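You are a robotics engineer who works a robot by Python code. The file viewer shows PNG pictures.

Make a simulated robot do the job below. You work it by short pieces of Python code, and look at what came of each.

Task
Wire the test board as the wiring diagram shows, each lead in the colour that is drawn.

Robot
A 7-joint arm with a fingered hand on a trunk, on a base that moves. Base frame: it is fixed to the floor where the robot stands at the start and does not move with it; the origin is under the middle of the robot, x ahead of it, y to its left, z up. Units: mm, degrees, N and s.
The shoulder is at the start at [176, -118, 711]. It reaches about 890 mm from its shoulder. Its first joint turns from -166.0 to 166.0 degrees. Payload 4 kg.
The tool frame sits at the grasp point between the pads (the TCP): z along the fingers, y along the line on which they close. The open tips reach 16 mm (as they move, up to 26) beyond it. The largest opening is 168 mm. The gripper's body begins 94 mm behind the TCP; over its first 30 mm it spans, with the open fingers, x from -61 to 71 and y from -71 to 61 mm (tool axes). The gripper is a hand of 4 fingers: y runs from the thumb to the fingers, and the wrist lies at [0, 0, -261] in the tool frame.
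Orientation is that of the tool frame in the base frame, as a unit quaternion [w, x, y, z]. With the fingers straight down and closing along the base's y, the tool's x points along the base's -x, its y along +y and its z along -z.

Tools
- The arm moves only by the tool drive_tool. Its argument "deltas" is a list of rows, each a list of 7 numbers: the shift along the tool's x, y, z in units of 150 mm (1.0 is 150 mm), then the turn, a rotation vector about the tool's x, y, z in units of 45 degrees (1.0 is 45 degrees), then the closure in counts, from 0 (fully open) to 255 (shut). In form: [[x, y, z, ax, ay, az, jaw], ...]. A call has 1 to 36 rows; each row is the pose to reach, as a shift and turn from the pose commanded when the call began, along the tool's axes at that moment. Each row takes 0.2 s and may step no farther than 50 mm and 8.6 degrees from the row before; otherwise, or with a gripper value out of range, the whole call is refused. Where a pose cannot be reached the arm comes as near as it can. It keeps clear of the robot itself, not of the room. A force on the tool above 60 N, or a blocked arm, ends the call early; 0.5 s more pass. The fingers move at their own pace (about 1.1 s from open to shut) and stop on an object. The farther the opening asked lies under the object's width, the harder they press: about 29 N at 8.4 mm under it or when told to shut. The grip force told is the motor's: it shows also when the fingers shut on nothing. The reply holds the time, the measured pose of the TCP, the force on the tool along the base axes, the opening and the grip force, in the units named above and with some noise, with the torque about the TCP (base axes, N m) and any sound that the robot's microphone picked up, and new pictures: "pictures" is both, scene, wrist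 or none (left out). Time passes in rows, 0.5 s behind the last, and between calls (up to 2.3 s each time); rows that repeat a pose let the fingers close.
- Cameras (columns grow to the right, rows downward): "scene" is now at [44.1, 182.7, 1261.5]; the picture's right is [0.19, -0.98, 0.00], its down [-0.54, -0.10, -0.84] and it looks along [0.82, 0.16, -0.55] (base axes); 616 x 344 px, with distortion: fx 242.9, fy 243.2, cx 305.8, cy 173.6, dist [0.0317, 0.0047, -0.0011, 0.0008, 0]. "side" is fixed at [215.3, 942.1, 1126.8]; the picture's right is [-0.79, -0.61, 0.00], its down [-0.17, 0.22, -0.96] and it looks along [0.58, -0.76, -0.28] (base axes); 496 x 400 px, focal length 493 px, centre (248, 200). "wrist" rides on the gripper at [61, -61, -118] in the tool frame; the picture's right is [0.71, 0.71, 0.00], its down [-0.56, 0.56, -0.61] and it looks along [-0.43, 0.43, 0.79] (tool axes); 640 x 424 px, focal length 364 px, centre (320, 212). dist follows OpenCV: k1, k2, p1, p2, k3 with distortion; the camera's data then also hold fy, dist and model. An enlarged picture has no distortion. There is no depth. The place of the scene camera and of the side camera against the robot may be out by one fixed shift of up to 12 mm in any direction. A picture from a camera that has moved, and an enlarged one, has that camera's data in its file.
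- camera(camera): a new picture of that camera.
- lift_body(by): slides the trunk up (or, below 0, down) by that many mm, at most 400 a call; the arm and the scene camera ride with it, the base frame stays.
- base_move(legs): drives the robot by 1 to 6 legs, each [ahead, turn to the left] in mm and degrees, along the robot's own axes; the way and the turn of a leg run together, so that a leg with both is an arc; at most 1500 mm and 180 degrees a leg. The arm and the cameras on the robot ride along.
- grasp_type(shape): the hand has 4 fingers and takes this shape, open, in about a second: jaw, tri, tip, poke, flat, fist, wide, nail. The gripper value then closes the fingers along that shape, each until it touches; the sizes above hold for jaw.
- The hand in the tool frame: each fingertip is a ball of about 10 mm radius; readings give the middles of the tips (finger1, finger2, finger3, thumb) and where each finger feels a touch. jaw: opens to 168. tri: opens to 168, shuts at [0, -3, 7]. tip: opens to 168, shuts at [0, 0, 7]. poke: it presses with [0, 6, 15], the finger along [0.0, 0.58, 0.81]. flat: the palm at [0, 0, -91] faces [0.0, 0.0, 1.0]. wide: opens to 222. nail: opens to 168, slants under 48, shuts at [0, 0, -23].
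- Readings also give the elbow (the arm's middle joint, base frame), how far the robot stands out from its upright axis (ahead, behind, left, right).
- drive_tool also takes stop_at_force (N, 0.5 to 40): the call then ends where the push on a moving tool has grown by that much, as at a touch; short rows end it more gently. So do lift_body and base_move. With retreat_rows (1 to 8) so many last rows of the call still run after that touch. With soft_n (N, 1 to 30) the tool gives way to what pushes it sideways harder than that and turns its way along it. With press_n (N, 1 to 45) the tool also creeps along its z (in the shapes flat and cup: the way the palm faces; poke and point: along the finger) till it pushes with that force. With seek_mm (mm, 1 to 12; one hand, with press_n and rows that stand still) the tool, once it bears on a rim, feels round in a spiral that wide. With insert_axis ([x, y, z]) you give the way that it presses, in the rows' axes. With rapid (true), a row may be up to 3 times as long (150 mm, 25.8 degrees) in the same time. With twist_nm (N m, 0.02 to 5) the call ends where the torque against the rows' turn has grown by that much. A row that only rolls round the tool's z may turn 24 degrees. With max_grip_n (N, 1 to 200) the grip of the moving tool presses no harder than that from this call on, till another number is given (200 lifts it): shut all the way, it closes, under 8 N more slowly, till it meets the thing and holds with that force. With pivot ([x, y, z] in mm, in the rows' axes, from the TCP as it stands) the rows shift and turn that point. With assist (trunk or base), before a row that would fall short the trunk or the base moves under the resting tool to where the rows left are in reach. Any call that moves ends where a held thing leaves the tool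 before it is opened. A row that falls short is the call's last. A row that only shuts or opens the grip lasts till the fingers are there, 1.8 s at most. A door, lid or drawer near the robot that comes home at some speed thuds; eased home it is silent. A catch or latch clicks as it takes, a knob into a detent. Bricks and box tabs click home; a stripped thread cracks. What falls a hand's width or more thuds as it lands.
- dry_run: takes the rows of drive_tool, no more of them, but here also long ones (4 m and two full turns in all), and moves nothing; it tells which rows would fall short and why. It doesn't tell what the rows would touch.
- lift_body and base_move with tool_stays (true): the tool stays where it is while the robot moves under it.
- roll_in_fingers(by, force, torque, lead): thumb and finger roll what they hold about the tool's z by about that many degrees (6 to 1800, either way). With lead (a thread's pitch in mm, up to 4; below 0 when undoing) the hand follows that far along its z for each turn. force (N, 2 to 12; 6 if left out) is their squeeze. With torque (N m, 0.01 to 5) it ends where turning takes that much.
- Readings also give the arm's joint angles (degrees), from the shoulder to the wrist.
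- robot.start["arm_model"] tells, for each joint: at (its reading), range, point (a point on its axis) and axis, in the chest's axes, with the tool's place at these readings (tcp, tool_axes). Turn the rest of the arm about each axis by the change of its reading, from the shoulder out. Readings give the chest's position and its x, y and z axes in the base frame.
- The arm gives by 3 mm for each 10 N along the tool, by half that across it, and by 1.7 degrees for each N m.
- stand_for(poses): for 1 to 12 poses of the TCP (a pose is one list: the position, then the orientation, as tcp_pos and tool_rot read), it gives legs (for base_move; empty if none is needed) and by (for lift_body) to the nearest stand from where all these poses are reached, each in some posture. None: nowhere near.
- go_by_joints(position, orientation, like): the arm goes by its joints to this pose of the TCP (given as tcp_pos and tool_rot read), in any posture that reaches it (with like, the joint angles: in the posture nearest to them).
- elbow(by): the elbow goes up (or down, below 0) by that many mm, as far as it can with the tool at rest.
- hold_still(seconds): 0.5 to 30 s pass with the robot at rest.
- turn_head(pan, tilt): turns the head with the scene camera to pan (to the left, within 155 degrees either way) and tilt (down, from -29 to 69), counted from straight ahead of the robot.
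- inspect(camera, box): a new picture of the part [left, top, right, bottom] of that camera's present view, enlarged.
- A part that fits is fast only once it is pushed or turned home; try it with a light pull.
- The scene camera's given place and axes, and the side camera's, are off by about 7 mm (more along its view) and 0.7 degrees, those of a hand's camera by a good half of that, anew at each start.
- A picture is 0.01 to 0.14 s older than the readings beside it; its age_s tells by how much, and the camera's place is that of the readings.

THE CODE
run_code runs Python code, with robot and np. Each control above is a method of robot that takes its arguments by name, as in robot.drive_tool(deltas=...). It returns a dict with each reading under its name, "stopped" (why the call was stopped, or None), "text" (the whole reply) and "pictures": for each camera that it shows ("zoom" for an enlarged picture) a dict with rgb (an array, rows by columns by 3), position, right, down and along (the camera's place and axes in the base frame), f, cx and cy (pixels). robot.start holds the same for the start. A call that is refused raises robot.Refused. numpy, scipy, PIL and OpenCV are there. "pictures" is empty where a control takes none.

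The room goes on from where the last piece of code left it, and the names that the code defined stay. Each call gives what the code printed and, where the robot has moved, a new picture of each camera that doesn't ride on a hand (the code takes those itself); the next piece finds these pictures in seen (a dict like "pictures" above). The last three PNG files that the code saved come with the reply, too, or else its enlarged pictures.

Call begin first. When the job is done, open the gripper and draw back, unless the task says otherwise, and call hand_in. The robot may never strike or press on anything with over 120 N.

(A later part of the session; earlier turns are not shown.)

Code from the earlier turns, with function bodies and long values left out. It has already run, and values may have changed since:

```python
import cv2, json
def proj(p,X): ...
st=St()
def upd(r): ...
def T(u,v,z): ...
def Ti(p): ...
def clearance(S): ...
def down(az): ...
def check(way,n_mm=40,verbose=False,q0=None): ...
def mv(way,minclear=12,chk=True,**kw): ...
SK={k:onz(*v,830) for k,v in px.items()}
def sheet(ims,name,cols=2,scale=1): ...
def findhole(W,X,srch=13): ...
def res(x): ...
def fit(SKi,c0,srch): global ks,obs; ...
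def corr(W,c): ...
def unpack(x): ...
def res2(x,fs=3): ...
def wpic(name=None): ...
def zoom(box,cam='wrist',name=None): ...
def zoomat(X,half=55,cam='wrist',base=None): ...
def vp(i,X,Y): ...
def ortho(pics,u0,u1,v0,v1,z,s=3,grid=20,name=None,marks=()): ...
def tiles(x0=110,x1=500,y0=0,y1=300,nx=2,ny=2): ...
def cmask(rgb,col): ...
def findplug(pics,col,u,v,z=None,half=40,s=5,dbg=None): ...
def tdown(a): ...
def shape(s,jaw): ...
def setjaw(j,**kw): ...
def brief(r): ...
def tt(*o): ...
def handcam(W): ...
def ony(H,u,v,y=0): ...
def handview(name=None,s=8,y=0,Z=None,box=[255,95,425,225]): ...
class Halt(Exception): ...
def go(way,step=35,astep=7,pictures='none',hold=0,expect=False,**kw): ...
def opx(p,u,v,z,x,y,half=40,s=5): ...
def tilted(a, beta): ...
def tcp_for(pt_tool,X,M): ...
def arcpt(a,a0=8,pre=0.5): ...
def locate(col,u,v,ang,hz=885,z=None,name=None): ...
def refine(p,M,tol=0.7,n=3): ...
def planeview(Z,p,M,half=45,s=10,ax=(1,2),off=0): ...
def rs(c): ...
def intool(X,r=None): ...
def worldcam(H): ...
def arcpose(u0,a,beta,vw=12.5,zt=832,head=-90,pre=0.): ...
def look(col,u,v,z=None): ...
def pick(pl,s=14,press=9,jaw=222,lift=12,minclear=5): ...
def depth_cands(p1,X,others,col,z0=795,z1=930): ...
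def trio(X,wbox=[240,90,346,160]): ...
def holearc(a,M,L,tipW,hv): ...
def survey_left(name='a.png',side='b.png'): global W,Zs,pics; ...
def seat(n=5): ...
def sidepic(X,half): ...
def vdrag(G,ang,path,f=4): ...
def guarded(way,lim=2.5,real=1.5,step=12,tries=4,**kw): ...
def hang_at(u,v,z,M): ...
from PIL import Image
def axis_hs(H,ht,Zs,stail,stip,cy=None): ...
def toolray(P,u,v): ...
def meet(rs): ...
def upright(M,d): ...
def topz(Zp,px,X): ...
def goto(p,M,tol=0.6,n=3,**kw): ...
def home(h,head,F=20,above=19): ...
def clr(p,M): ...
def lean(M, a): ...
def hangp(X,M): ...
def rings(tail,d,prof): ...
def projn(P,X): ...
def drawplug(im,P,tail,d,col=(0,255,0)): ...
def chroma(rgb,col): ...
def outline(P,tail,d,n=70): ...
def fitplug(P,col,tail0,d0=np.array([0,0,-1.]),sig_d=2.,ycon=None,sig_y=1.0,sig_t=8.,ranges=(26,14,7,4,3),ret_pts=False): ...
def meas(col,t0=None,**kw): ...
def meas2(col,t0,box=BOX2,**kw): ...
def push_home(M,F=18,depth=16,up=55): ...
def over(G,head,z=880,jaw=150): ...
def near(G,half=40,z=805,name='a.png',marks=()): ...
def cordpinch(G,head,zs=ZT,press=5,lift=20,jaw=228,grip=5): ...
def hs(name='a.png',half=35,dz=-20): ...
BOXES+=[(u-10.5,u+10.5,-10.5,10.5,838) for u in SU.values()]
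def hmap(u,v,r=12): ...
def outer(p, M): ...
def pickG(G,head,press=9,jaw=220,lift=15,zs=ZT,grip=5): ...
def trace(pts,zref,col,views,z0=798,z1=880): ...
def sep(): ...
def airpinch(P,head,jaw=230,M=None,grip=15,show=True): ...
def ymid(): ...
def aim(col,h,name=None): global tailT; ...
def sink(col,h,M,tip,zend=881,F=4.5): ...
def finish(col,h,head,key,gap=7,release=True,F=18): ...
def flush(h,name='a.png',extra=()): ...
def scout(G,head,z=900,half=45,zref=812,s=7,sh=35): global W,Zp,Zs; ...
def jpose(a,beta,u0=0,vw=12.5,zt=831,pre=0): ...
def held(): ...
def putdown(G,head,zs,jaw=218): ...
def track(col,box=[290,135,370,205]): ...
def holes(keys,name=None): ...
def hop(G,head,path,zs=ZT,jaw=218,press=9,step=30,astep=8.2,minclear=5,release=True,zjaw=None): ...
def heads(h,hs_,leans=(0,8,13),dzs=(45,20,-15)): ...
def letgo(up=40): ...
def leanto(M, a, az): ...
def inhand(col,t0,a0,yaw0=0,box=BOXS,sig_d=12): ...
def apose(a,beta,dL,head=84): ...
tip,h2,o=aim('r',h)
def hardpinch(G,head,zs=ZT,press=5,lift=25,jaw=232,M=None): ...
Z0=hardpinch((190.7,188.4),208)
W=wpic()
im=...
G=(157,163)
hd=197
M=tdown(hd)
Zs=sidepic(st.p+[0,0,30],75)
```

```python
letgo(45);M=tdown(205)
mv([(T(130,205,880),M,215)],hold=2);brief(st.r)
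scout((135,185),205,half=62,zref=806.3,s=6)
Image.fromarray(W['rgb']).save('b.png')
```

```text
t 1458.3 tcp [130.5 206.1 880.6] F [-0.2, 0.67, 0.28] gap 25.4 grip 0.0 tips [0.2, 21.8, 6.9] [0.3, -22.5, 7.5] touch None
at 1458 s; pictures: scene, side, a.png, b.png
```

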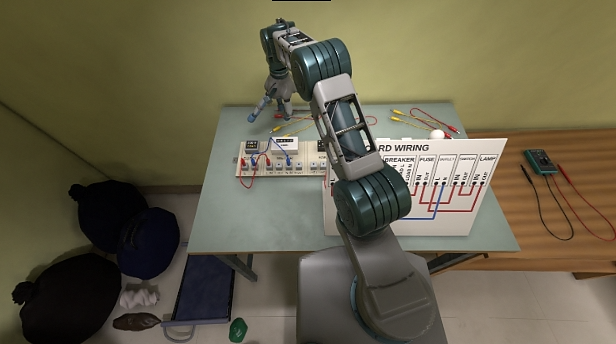

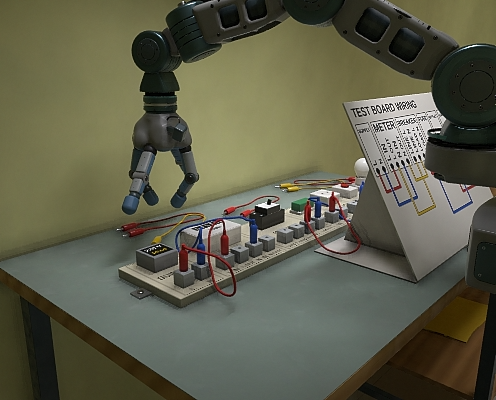

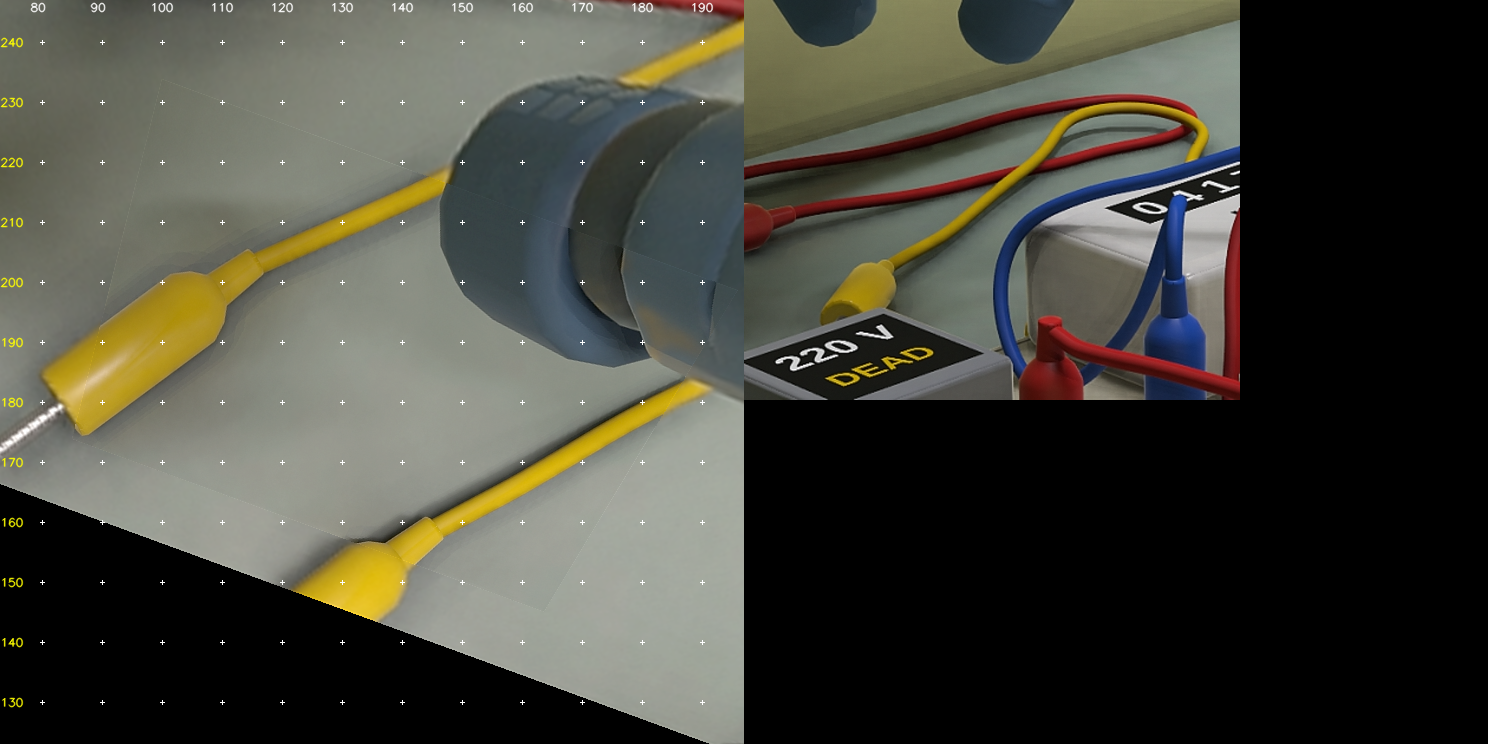

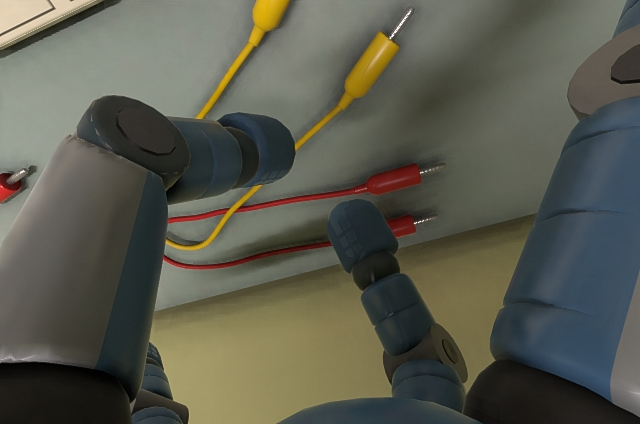

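```python
Z0=hardpinch((125.6,208.0),208)
M=tilted(255,-5)
p=tcp_for([0,0,4],T(226,138,850),M)
mv([(T(150,205,870),tdown(215)),(T(215,170,875),tilted(245,-5)),(p,M)],step=12,hold=1);brief(st.r)
H,im=handview();scout((220,115),255,half=50,zref=835,s=6);sheet([im,W],'b.png')
```

```text
outer [[20, 11, 2], [20, 11, 2]]
t 1464.0 tcp [125.5 208.5 817.7] F [0.4, -0.7, 1.3] gap 15.2 grip 0.0 tips [-0.2, 16.8, 6.7] [0.3, -17.8, 6.8] touch [None, None, None, [2.3, -16.9, 18.1]] 
t 1467.2 tcp [125.  208.6 814.6] F [-0.58, -0.33, 5.4] gap 8.9 grip 13.3 tips [0.6, 7.3, 3.2] [-0.1, -6.8, 2.7] touch None 
t 1468.0 tcp [125.1 208.4 814.4] F [-0.6, -0.32, 4.72] gap 9.1 grip 29.3 tips [0.0, 6.2, 2.4] [-0.1, -6.8, 2.7] touch [[98.9, 0.1, 12.8], None, None, None] 
t 1469.4 tcp [125.3 207.  836.5] F [0.1, 0.0, -0.4] gap 9.0 grip 29.0 tips [0.0, 6.2, 2.4] [-0.1, -6.8, 2.7] touch None 
sep 13.0
t 1473.0 tcp [225.3 139.6 853.4] F [0.1, 0.2, 1.3] gap 8.6 grip 4.9 tips [0.2, 7.2, 3.2] [0.0, -7.5, 4.4] touch None
at 1473 s; pictures: scene, side, a.png, b.png
```

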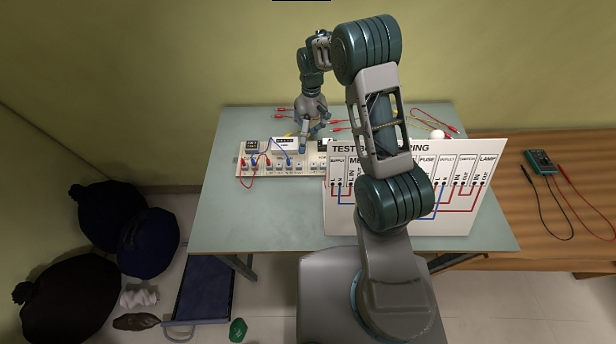

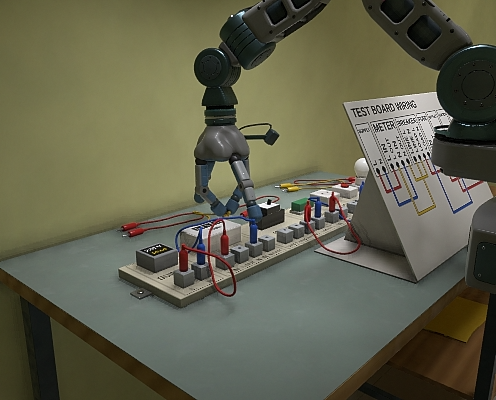

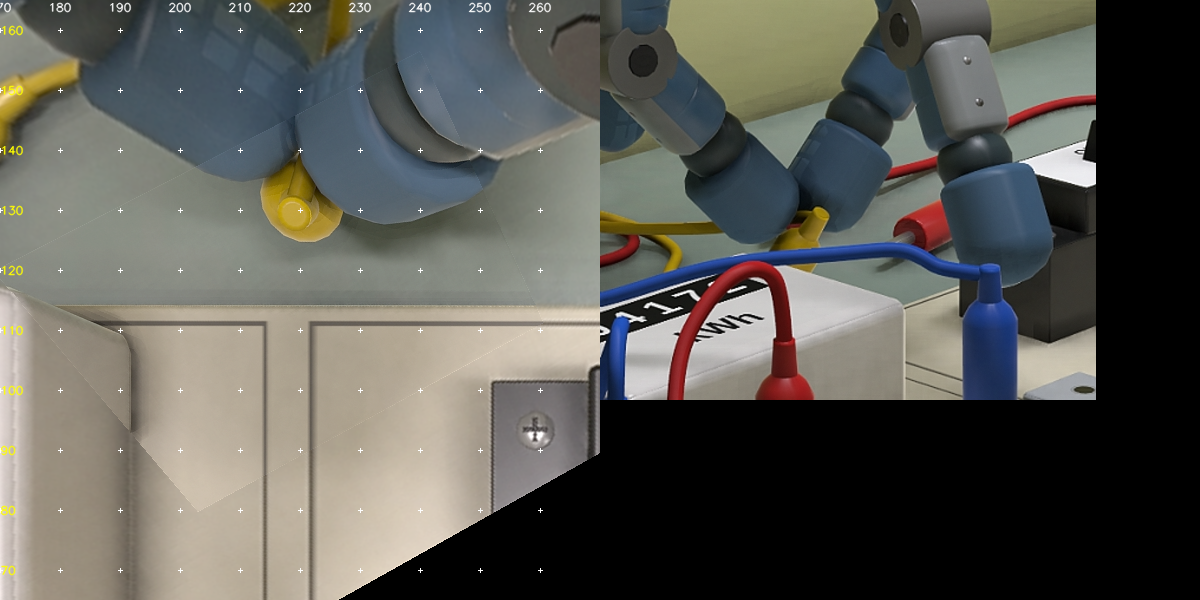

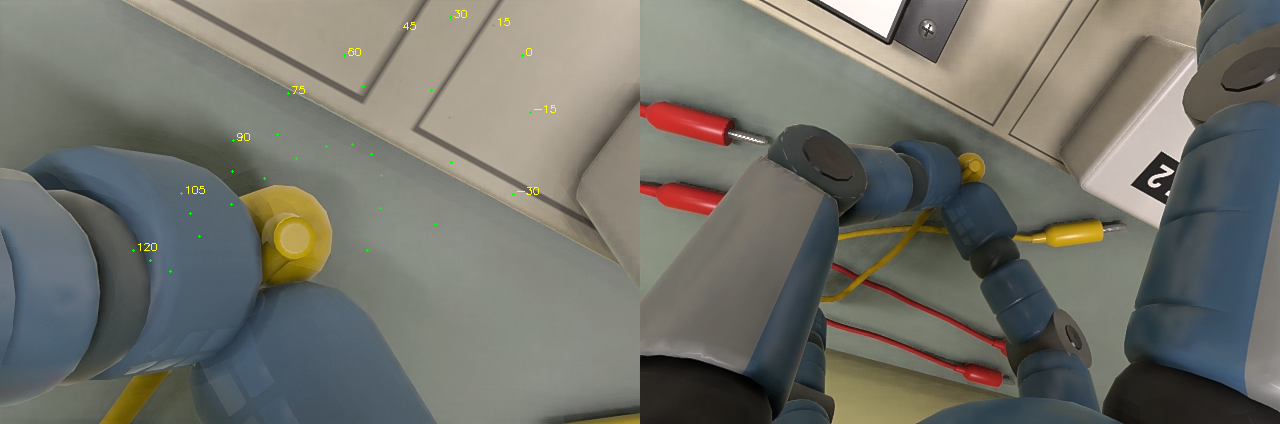

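```python
print(ony(H,293,236,ymid()))
r=setjaw(255,max_grip_n=14,n=3);brief(r);print(sep())
H,im1=handview()
M=tdown(245)
r=go([(T(224,141,872),M)],step=6,hold=4);brief(r);print(sep())
H,im=handview();Zs=sidepic(st.p-[0,0,15],35);sheet([im1,im,Zs],'a.png')
```

```text
[11.2 -0.2 11.8]
t 1474.5 tcp [225.2 139.8 853.1] F [0.02, -0.02, 0.03] gap 4.8 grip 7.5 tips [-0.2, 7.0, 3.5] [-0.1, -8.2, 5.9] touch None 
15.2
t 1476.6 tcp [225.8 140.3 872.8] F [0.02, -0.07, 0.01] gap 2.7 grip 13.8 tips [-0.2, 7.0, 3.5] [0.0, -6.8, 5.1] touch None 
13.8
at 1477 s; pictures: scene, side, a.png
```

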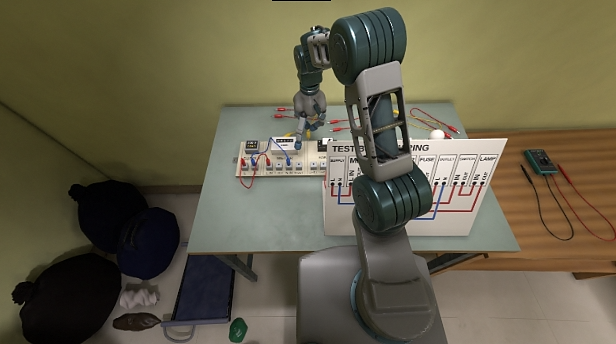

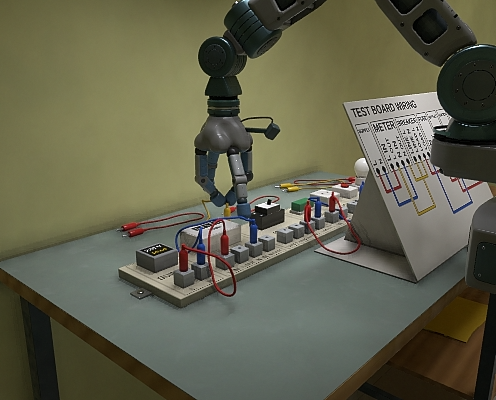

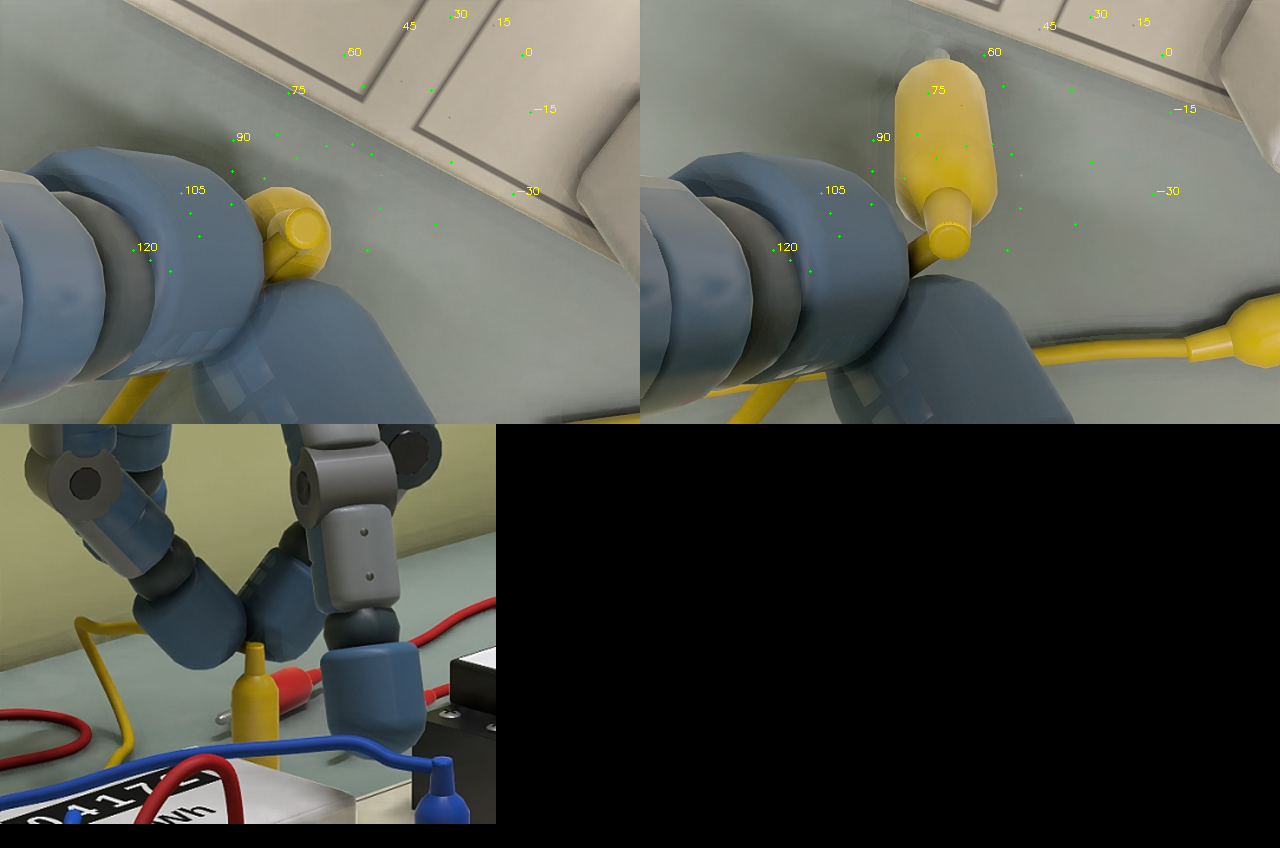

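```python
ims=[im]
for i in range(3):
    r=upd(robot.hold_still(seconds=2.5));H,im=handview();ims.append(im);brief(r)
sheet(ims,'a.png')
```

```text
t 1479.1 tcp [225.8 140.3 872.8] F [-0.08, -0.02, -0.09] gap 2.7 grip 13.7 tips [-0.2, 7.0, 3.5] [0.0, -6.8, 5.1] touch None 
t 1481.6 tcp [225.9 140.3 872.8] F [-0.12, 0.03, -0.18] gap 2.7 grip 14.5 tips [-0.2, 7.0, 3.5] [0.0, -6.8, 5.1] touch None 
t 1484.1 tcp [225.8 140.3 872.8] F [0.05, -0.18, 0.03] gap 2.7 grip 14.5 tips [-0.2, 7.0, 3.5] [0.0, -6.8, 5.1] touch None
at 1484 s; pictures: scene, side, a.png
```

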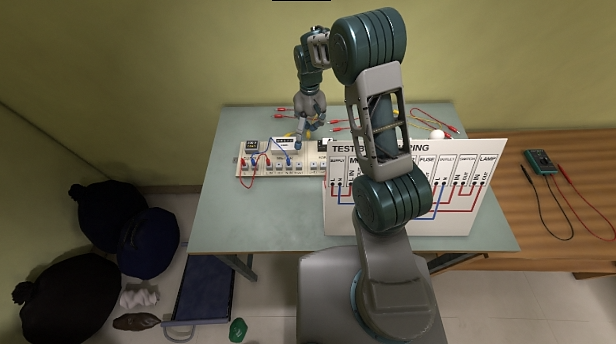

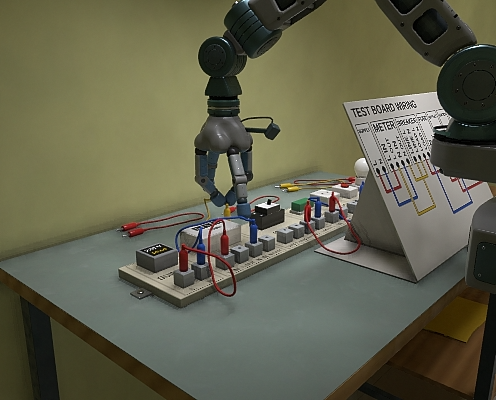

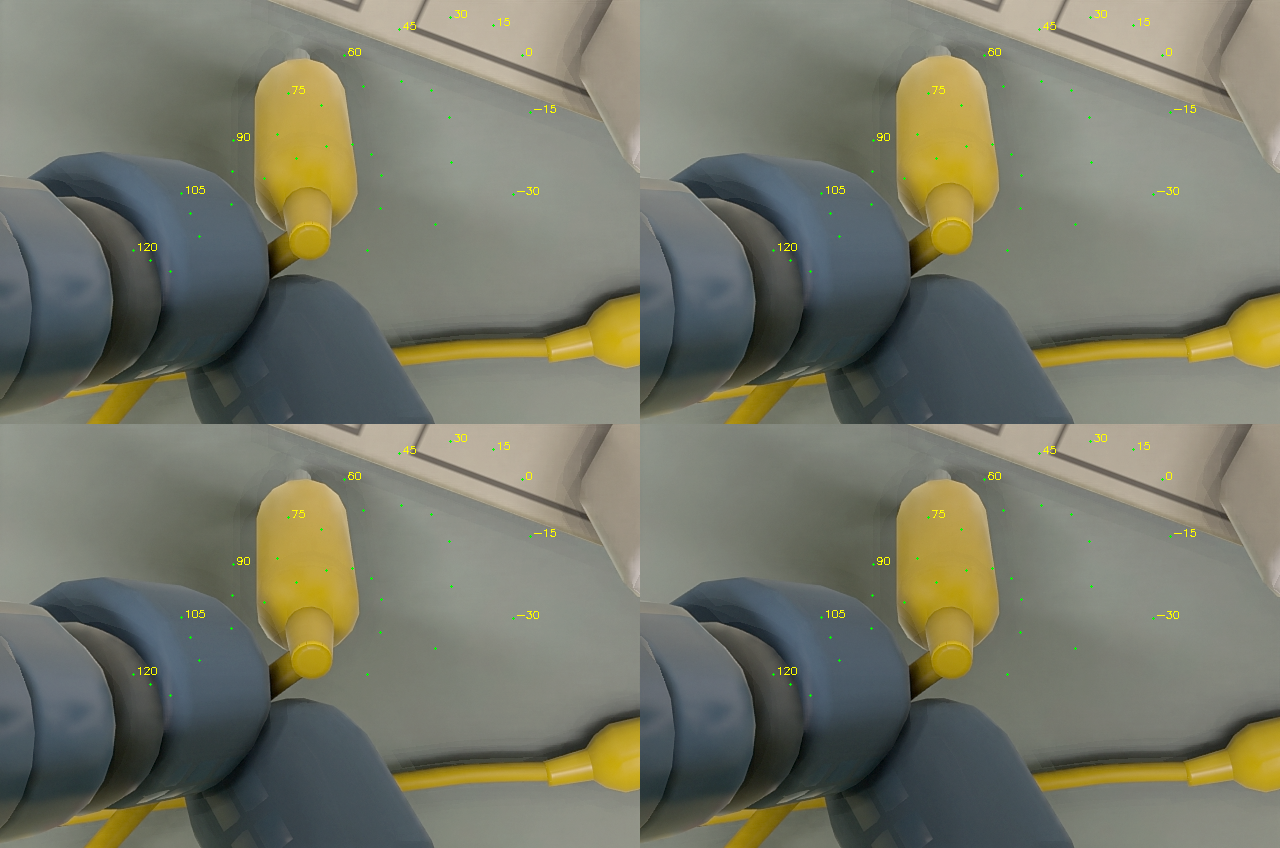

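```python
tailT=ony(H,311,236,ymid()+0.3);print(tailT)
heads(SK['BLL'],[190,200,210,220,230]);heads(SK['MLO'],[190,205,220])
```

```text
[13.6  0.4  9.7]
190 [(0, (11, 'pinch-card')), (8, (25, 'pinch-card')), (13, (33, 'pinch-card'))] q7 -171
200 [(0, (15, 'pinch-card')), (8, (29, 'pinch-card')), (13, (37, 'cam-card'))] q7 -12
210 [(0, (14, 'cam-card')), (8, (19, 'cam-card')), (13, (21, 'cam-card'))] q7 -21
220 [(0, (1, 'cam-card')), (8, (3, 'cam-card')), (13, (6, 'cam-card'))] q7 -30
230 [(0, (-13, 'cam-card')), (8, (-13, 'cam-card')), (13, (-6, 'cam-card'))] q7 -39
190 [(0, (92, 'outer-card')), (8, (102, 'outer-card')), (13, (109, 'outer-card'))] q7 -171
205 [(0, (101, 'palm-card')), (8, (106, 'pinch-card')), (13, (108, 'pinch-card'))] q7 1
220 [(0, (97, 'pinch-card')), (8, (102, 'pinch-card')), (13, (105, 'pinch-card'))] q7 -13
at 1484 s; pictures: none, as the robot has not moved
```

```python
h=SK['BLL'];M=lean(tdown(198),7);p=hangp(h+[0,0,18],M)
mv([(T(225,138,925),tdown(235)),(T(228,70,925),lean(tdown(205),4)),(p,M)],step=12,astep=4,hold=5);brief(st.r)
tip,h2,o=aim('y',h);sheet([o,sidepic(h+[0,0,40],55)],'a.png')
```

```text
t 1485.1 tcp [224.6 139.4 886.9] F [-1.1, 0.2, 0.2] gap 0.2 grip 13.8 tips [-1.1, 7.9, 7.0] [0.2, -7.9, 6.9] touch None 
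Traceback (most recent call last):
  File "code263", line 2, in <module>
    mv([(T(225,138,925),tdown(235)),(T(228,70,925),lean(tdown(205),4)),(p,M)],step=12,astep=4,hold=5);brief(st.r)
    ~~^^^^^^^^^^^^^^^^^^^^^^^^^^^^^^^^^^^^^^^^^^^^^^^^^^^^^^^^^^^^^^^^^^^^^^^^^^^^^^^^^^^^^^^^^^^^^^^
  File "code18", line 19, in mv
    r=go(way,**kw)
  File "code34", line 9, in go
    if not(expect and 'as much as was asked' in r['stopped']): brief(r);raise Halt(r['stopped'])
                                                                        ^^^^^^^^^^^^^^^^^^^^^^^^
Halt: stopped in row 3: the held thing left the tool; the commanded pose is now the measured one
at 1485 s; pictures: scene, side
```

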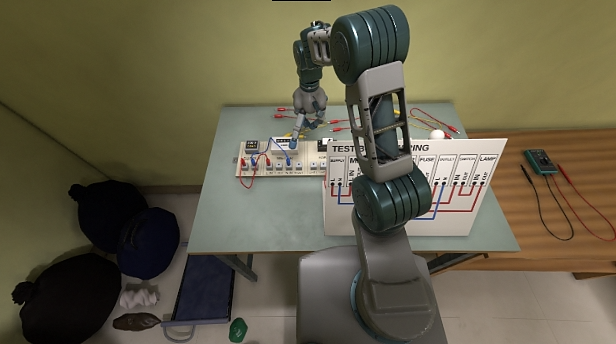

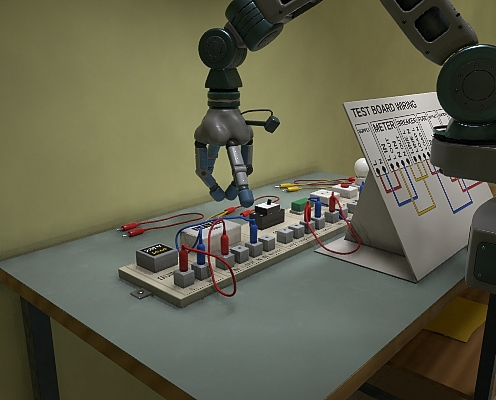

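```python
setjaw(205,max_grip_n=200,n=3);M=tdown(215);mv([(T(205,160,925),M)],hold=2)
P=tiles(160,520,0,300,2,2)
ortho(P,100,340,70,290,806.3,s=4,name='a.png');sheet([P[0],sidepic(T(220,160,815),70)],'b.png')
```

```text
at 1488 s; pictures: scene, side, a.png, b.png
```

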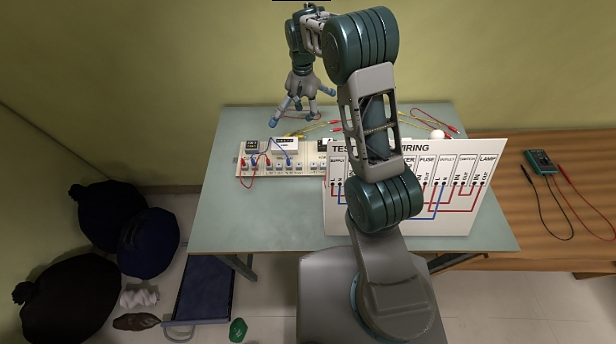

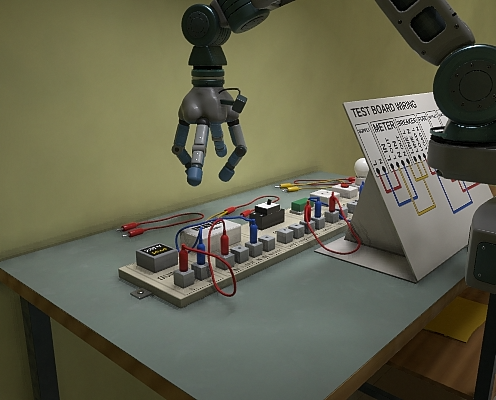

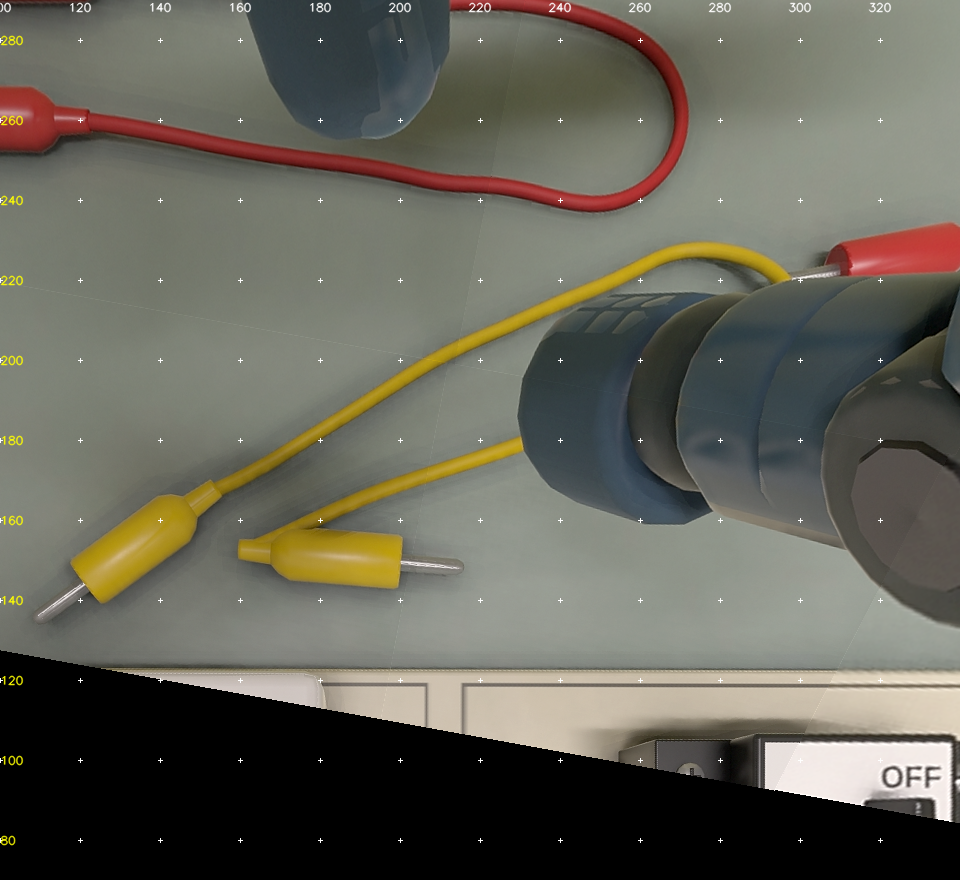

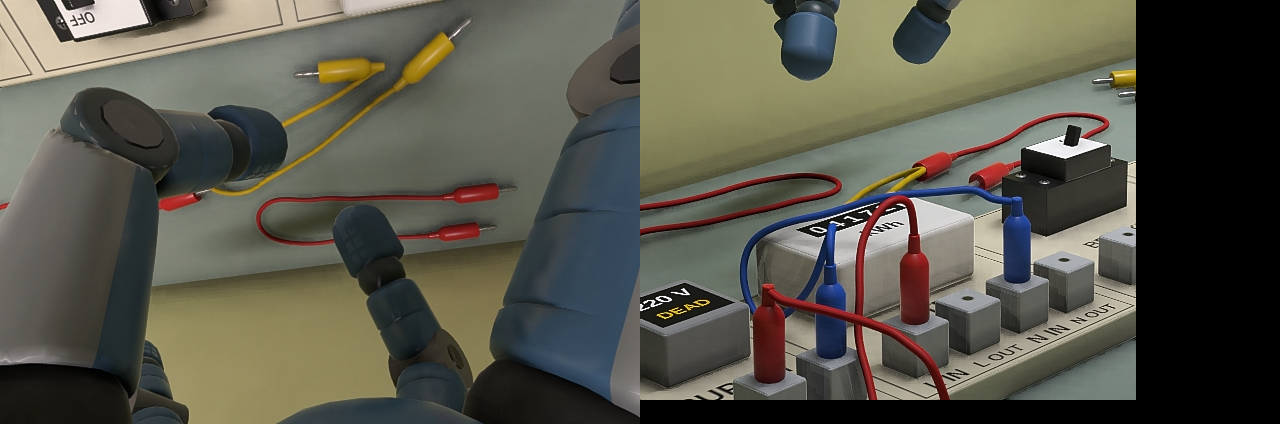

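```python
vdrag((186,185.5),210,[(176,205,205),(176,221,200),(200,226,195),(218,228,195)],f=4)
mv([(T(190,205,900),tdown(200),205)],hold=2)
P=tiles(160,520,0,300,2,2)
ortho(P,100,340,110,290,806.3,s=4,name='a.png');Image.fromarray(P[0]['rgb']).save('b.png')
```

```text
t 1492.0 tcp [183.4 183.  817.2] F [-0.2, -0.1, 1.3] gap 6.7 grip 0.0 tips [0.6, 11.5, 5.8] [0.0, -11.9, 7.1] touch [None, None, None, [-1.0, -12.6, 17.3]] 
t 1495.7 tcp [217.7 228.5 818.1] F [0.1, 1.9, 4.0] gap 5.7 grip 0.1 tips [-0.3, 11.8, 7.3] [0.0, -13.5, 6.9] touch [None, [-3.4, 10.8, 18.5], None, [-2.6, -12.6, 18.4]]
at 1498 s; pictures: scene, side, a.png, b.png
```

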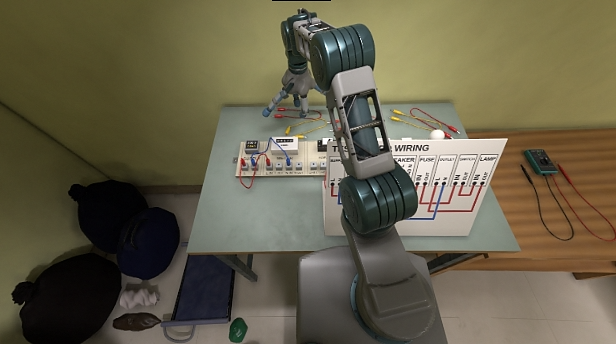

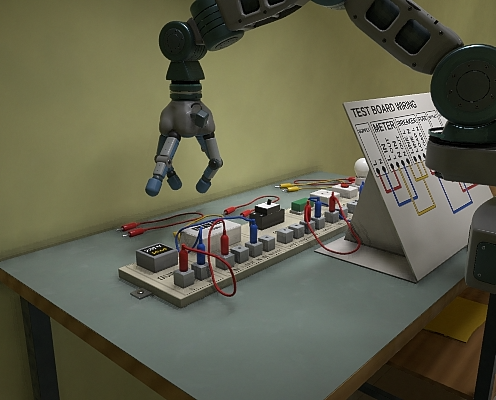

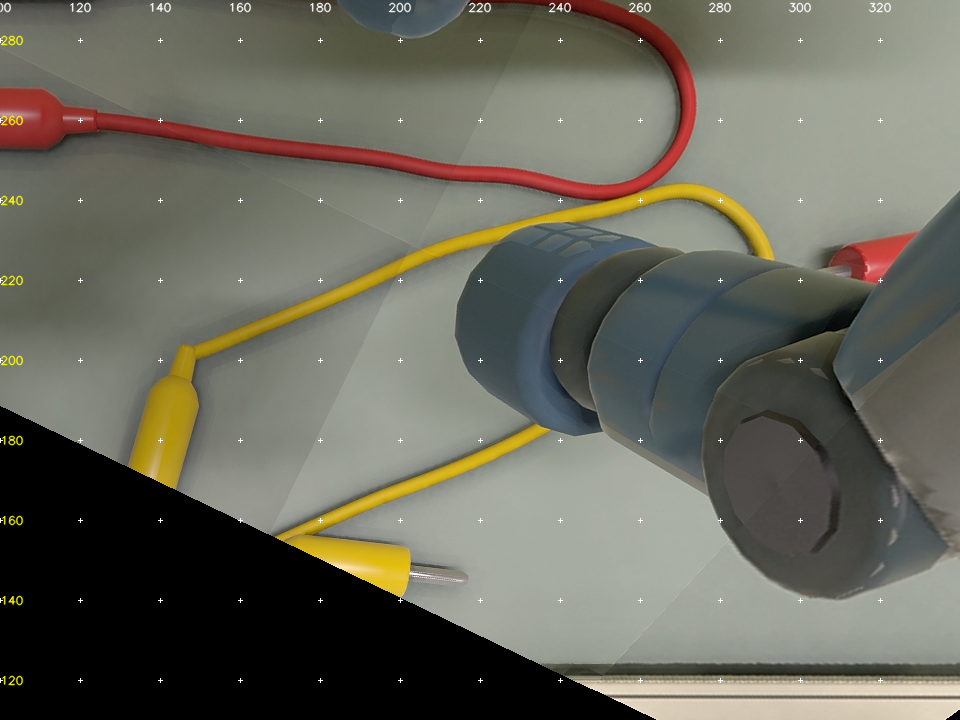

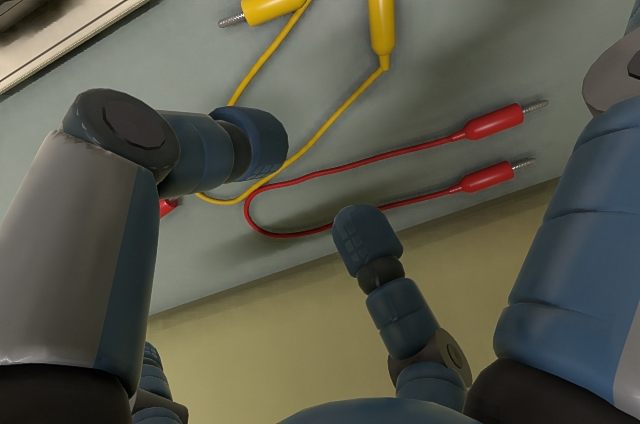

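```python
M=tdown(201);mv([(T(158,205,868),M,225)],hold=2);refine(T(158,205,868),M,1,2)
scout((150,200),201,half=35,zref=806,s=10,sh=25)
```

```text
at 1500 s; pictures: scene, side, a.png
```

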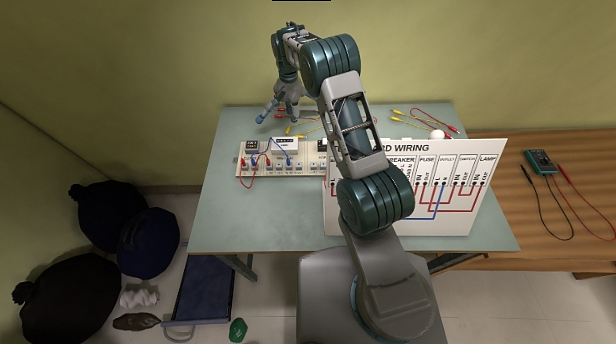

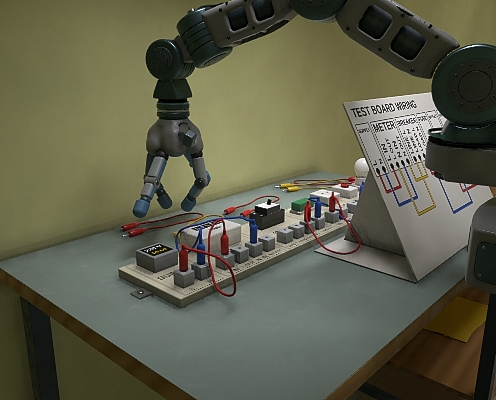

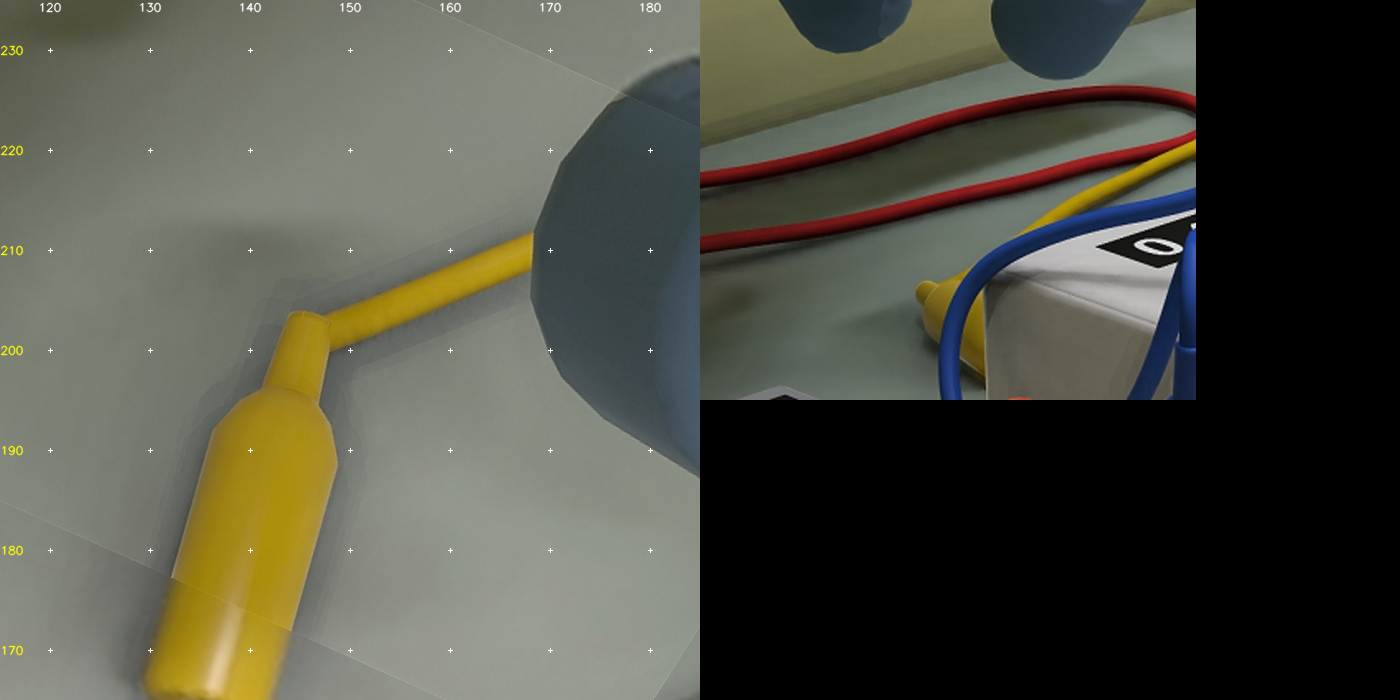

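```python
Z0=hardpinch((157.4,205.4),202,lift=20)
H,im1=handview();M=tdown(202)
r=go([(T(153,198,855),M),(T(152,190,872),M)],step=6,hold=4);brief(r);print(sep())
H,im=handview();Zs=sidepic(st.p-[0,0,15],35);sheet([Z0,im1,im,Zs],'a.png')
```

```text
outer [[20, 11, 2], [20, 11, 2]]
t 1505.0 tcp [158.  204.9 817.8] F [0.2, -0.4, 1.5] gap 15.7 grip 0.1 tips [-0.5, 16.7, 6.0] [-0.3, -16.8, 6.0] touch [None, None, None, [-0.9, -17.2, 16.9]] 
t 1508.3 tcp [156.5 205.2 814.2] F [-0.52, 0.11, 3.76] gap 8.8 grip 9.9 tips [0.7, 6.7, 3.5] [-0.5, -9.3, 2.5] touch None 
t 1509.3 tcp [158.  205.7 813.5] F [-1.04, -0.37, 4.49] gap 8.1 grip 29.2 tips [-0.1, 4.9, 3.3] [-0.3, -8.1, 2.4] touch None 
t 1510.5 tcp [158.3 204.8 831.5] F [-0.9, 0.2, 0.1] gap 8.1 grip 28.8 tips [-0.1, 4.9, 3.3] [-0.3, -8.1, 2.4] touch None 
sep 13.0
t 1513.2 tcp [150.4 190.6 872.7] F [0.21, -0.27, -0.1] gap 8.1 grip 28.6 tips [-0.1, 4.9, 3.3] [-0.3, -8.1, 2.4] touch None 
13.0
at 1513 s; pictures: scene, side, a.png
```

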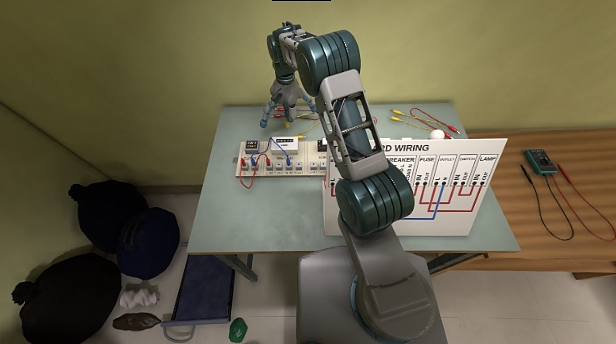

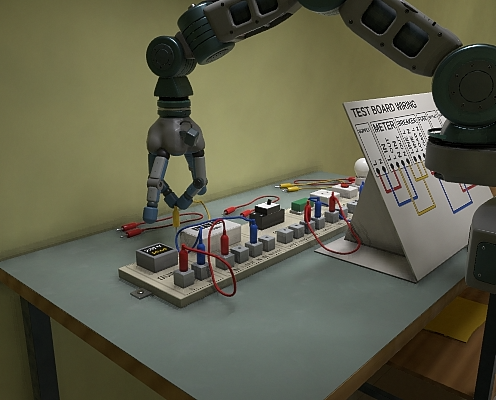

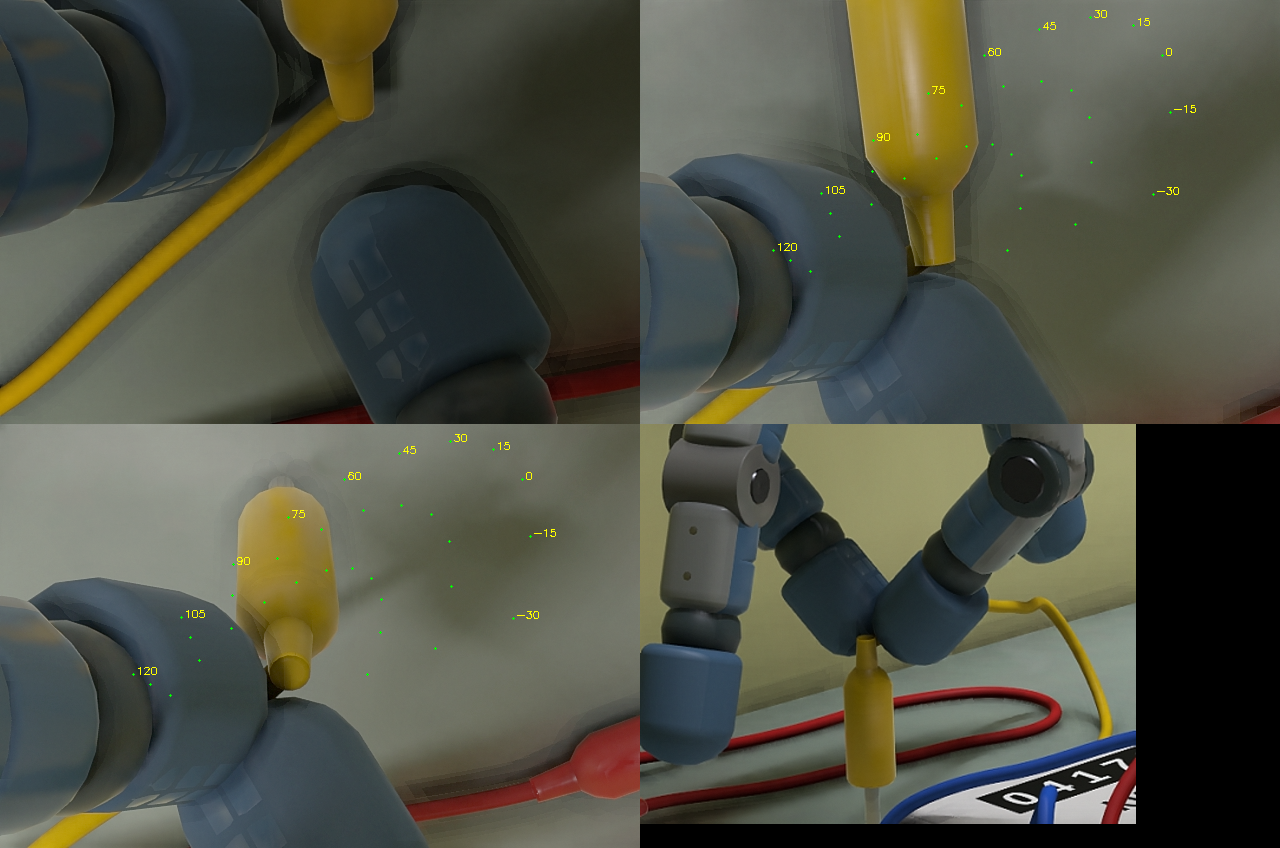

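```python
tailT=ony(H,290,247,ymid()+0.3);print(tailT)
r=go([(T(175,185,880),M)],step=6,hold=1);brief(r)
assert r['grip_force']>25
r=go([(T(215,165,925),M)],step=10,hold=1);brief(r)
assert r['grip_force']>25
h=SK['BLL'];M=lean(tdown(198),7);p=hangp(h+[0,0,18],M)
mv([(T(228,70,928),lean(tdown(200),4)),(p,M)],step=10,astep=4,hold=5);brief(st.r)
tip,h2,o=aim('y',h);sheet([o,sidepic(h+[0,0,40],55)],'a.png')
```

```text
[11.7 -1.3  7.4]
t 1514.8 tcp [175.1 185.1 878.5] F [-0.4, 0.6, -0.5] gap 8.1 grip 28.8 tips [-0.1, 4.9, 3.3] [-0.3, -8.1, 2.4] touch None 
t 1516.7 tcp [215.2 164.7 926.1] F [-0.5, 0.2, -0.1] gap 8.1 grip 28.7 tips [-0.1, 4.9, 3.3] [-0.3, -8.1, 2.4] touch None 
t 1521.4 tcp [247.2   7.  919.3] F [0.04, -0.06, -0.19] gap 8.1 grip 29.1 tips [-0.1, 4.9, 3.3] [-0.3, -8.1, 2.4] touch None 
tail [11.4 -1.   9.4] dir [0.002, 0.002] tip [236.9   1.4 854.9] 62 0.05 hole [236.2   1.3 837.8]
at 1521 s; pictures: scene, side, a.png
```

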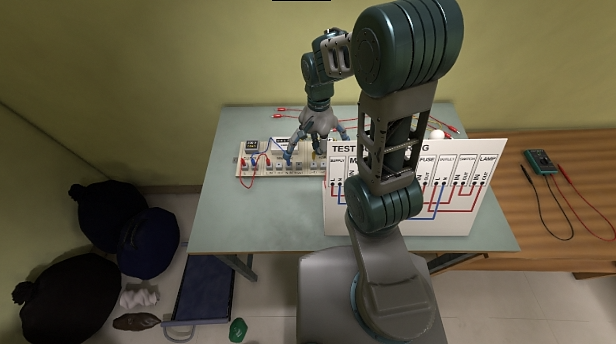

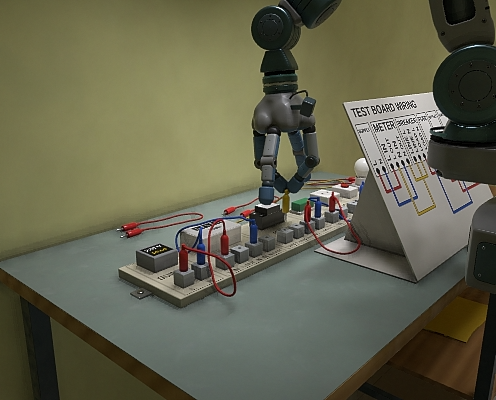

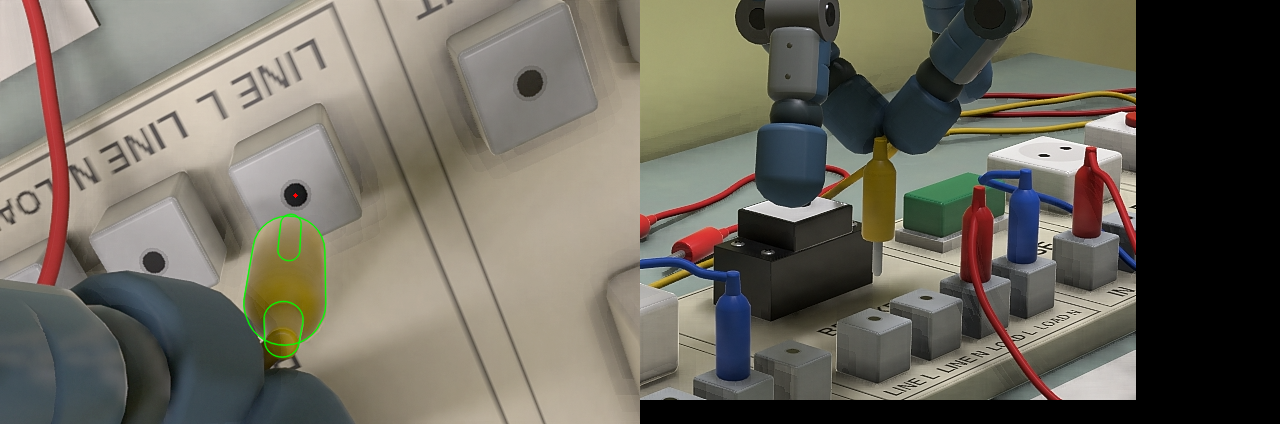

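```python
hB=h2;ims=sink('y',hB,M,tip)
Zs=sidepic(hB+[0,0,22],30); s_=Zs['rgb'].copy()
for dz in (0,5,10):
    c=proj(Zs,hB+[0,0,dz]);cv2.line(s_,(int(c[0])-20,int(c[1])),(int(c[0])+20,int(c[1])),(0,255,0),1)
sheet(ims+[s_],'a.png')
```

```text
tail [11.5 -1.1  8.8] dir [-0.005, -0.008] tip [235.    0.8 843.3] 64 0.08 hole [236.2  -0.  837.8]
t 1529.9 tcp [247.1   7.5 898.5] F [-0.5, -0.2, -0.2] gap 8.1 grip 29.3 tips [-0.1, 4.9, 3.3] [-0.3, -8.1, 2.4] touch None 
t 1533.6 tcp [247.    8.2 879.7] F [-0.07, 0.04, 0.36] gap 7.7 grip 18.6 tips [-0.1, 4.9, 3.3] [-0.2, -9.0, 3.8] touch None 
None
at 1534 s; pictures: scene, side, a.png
```

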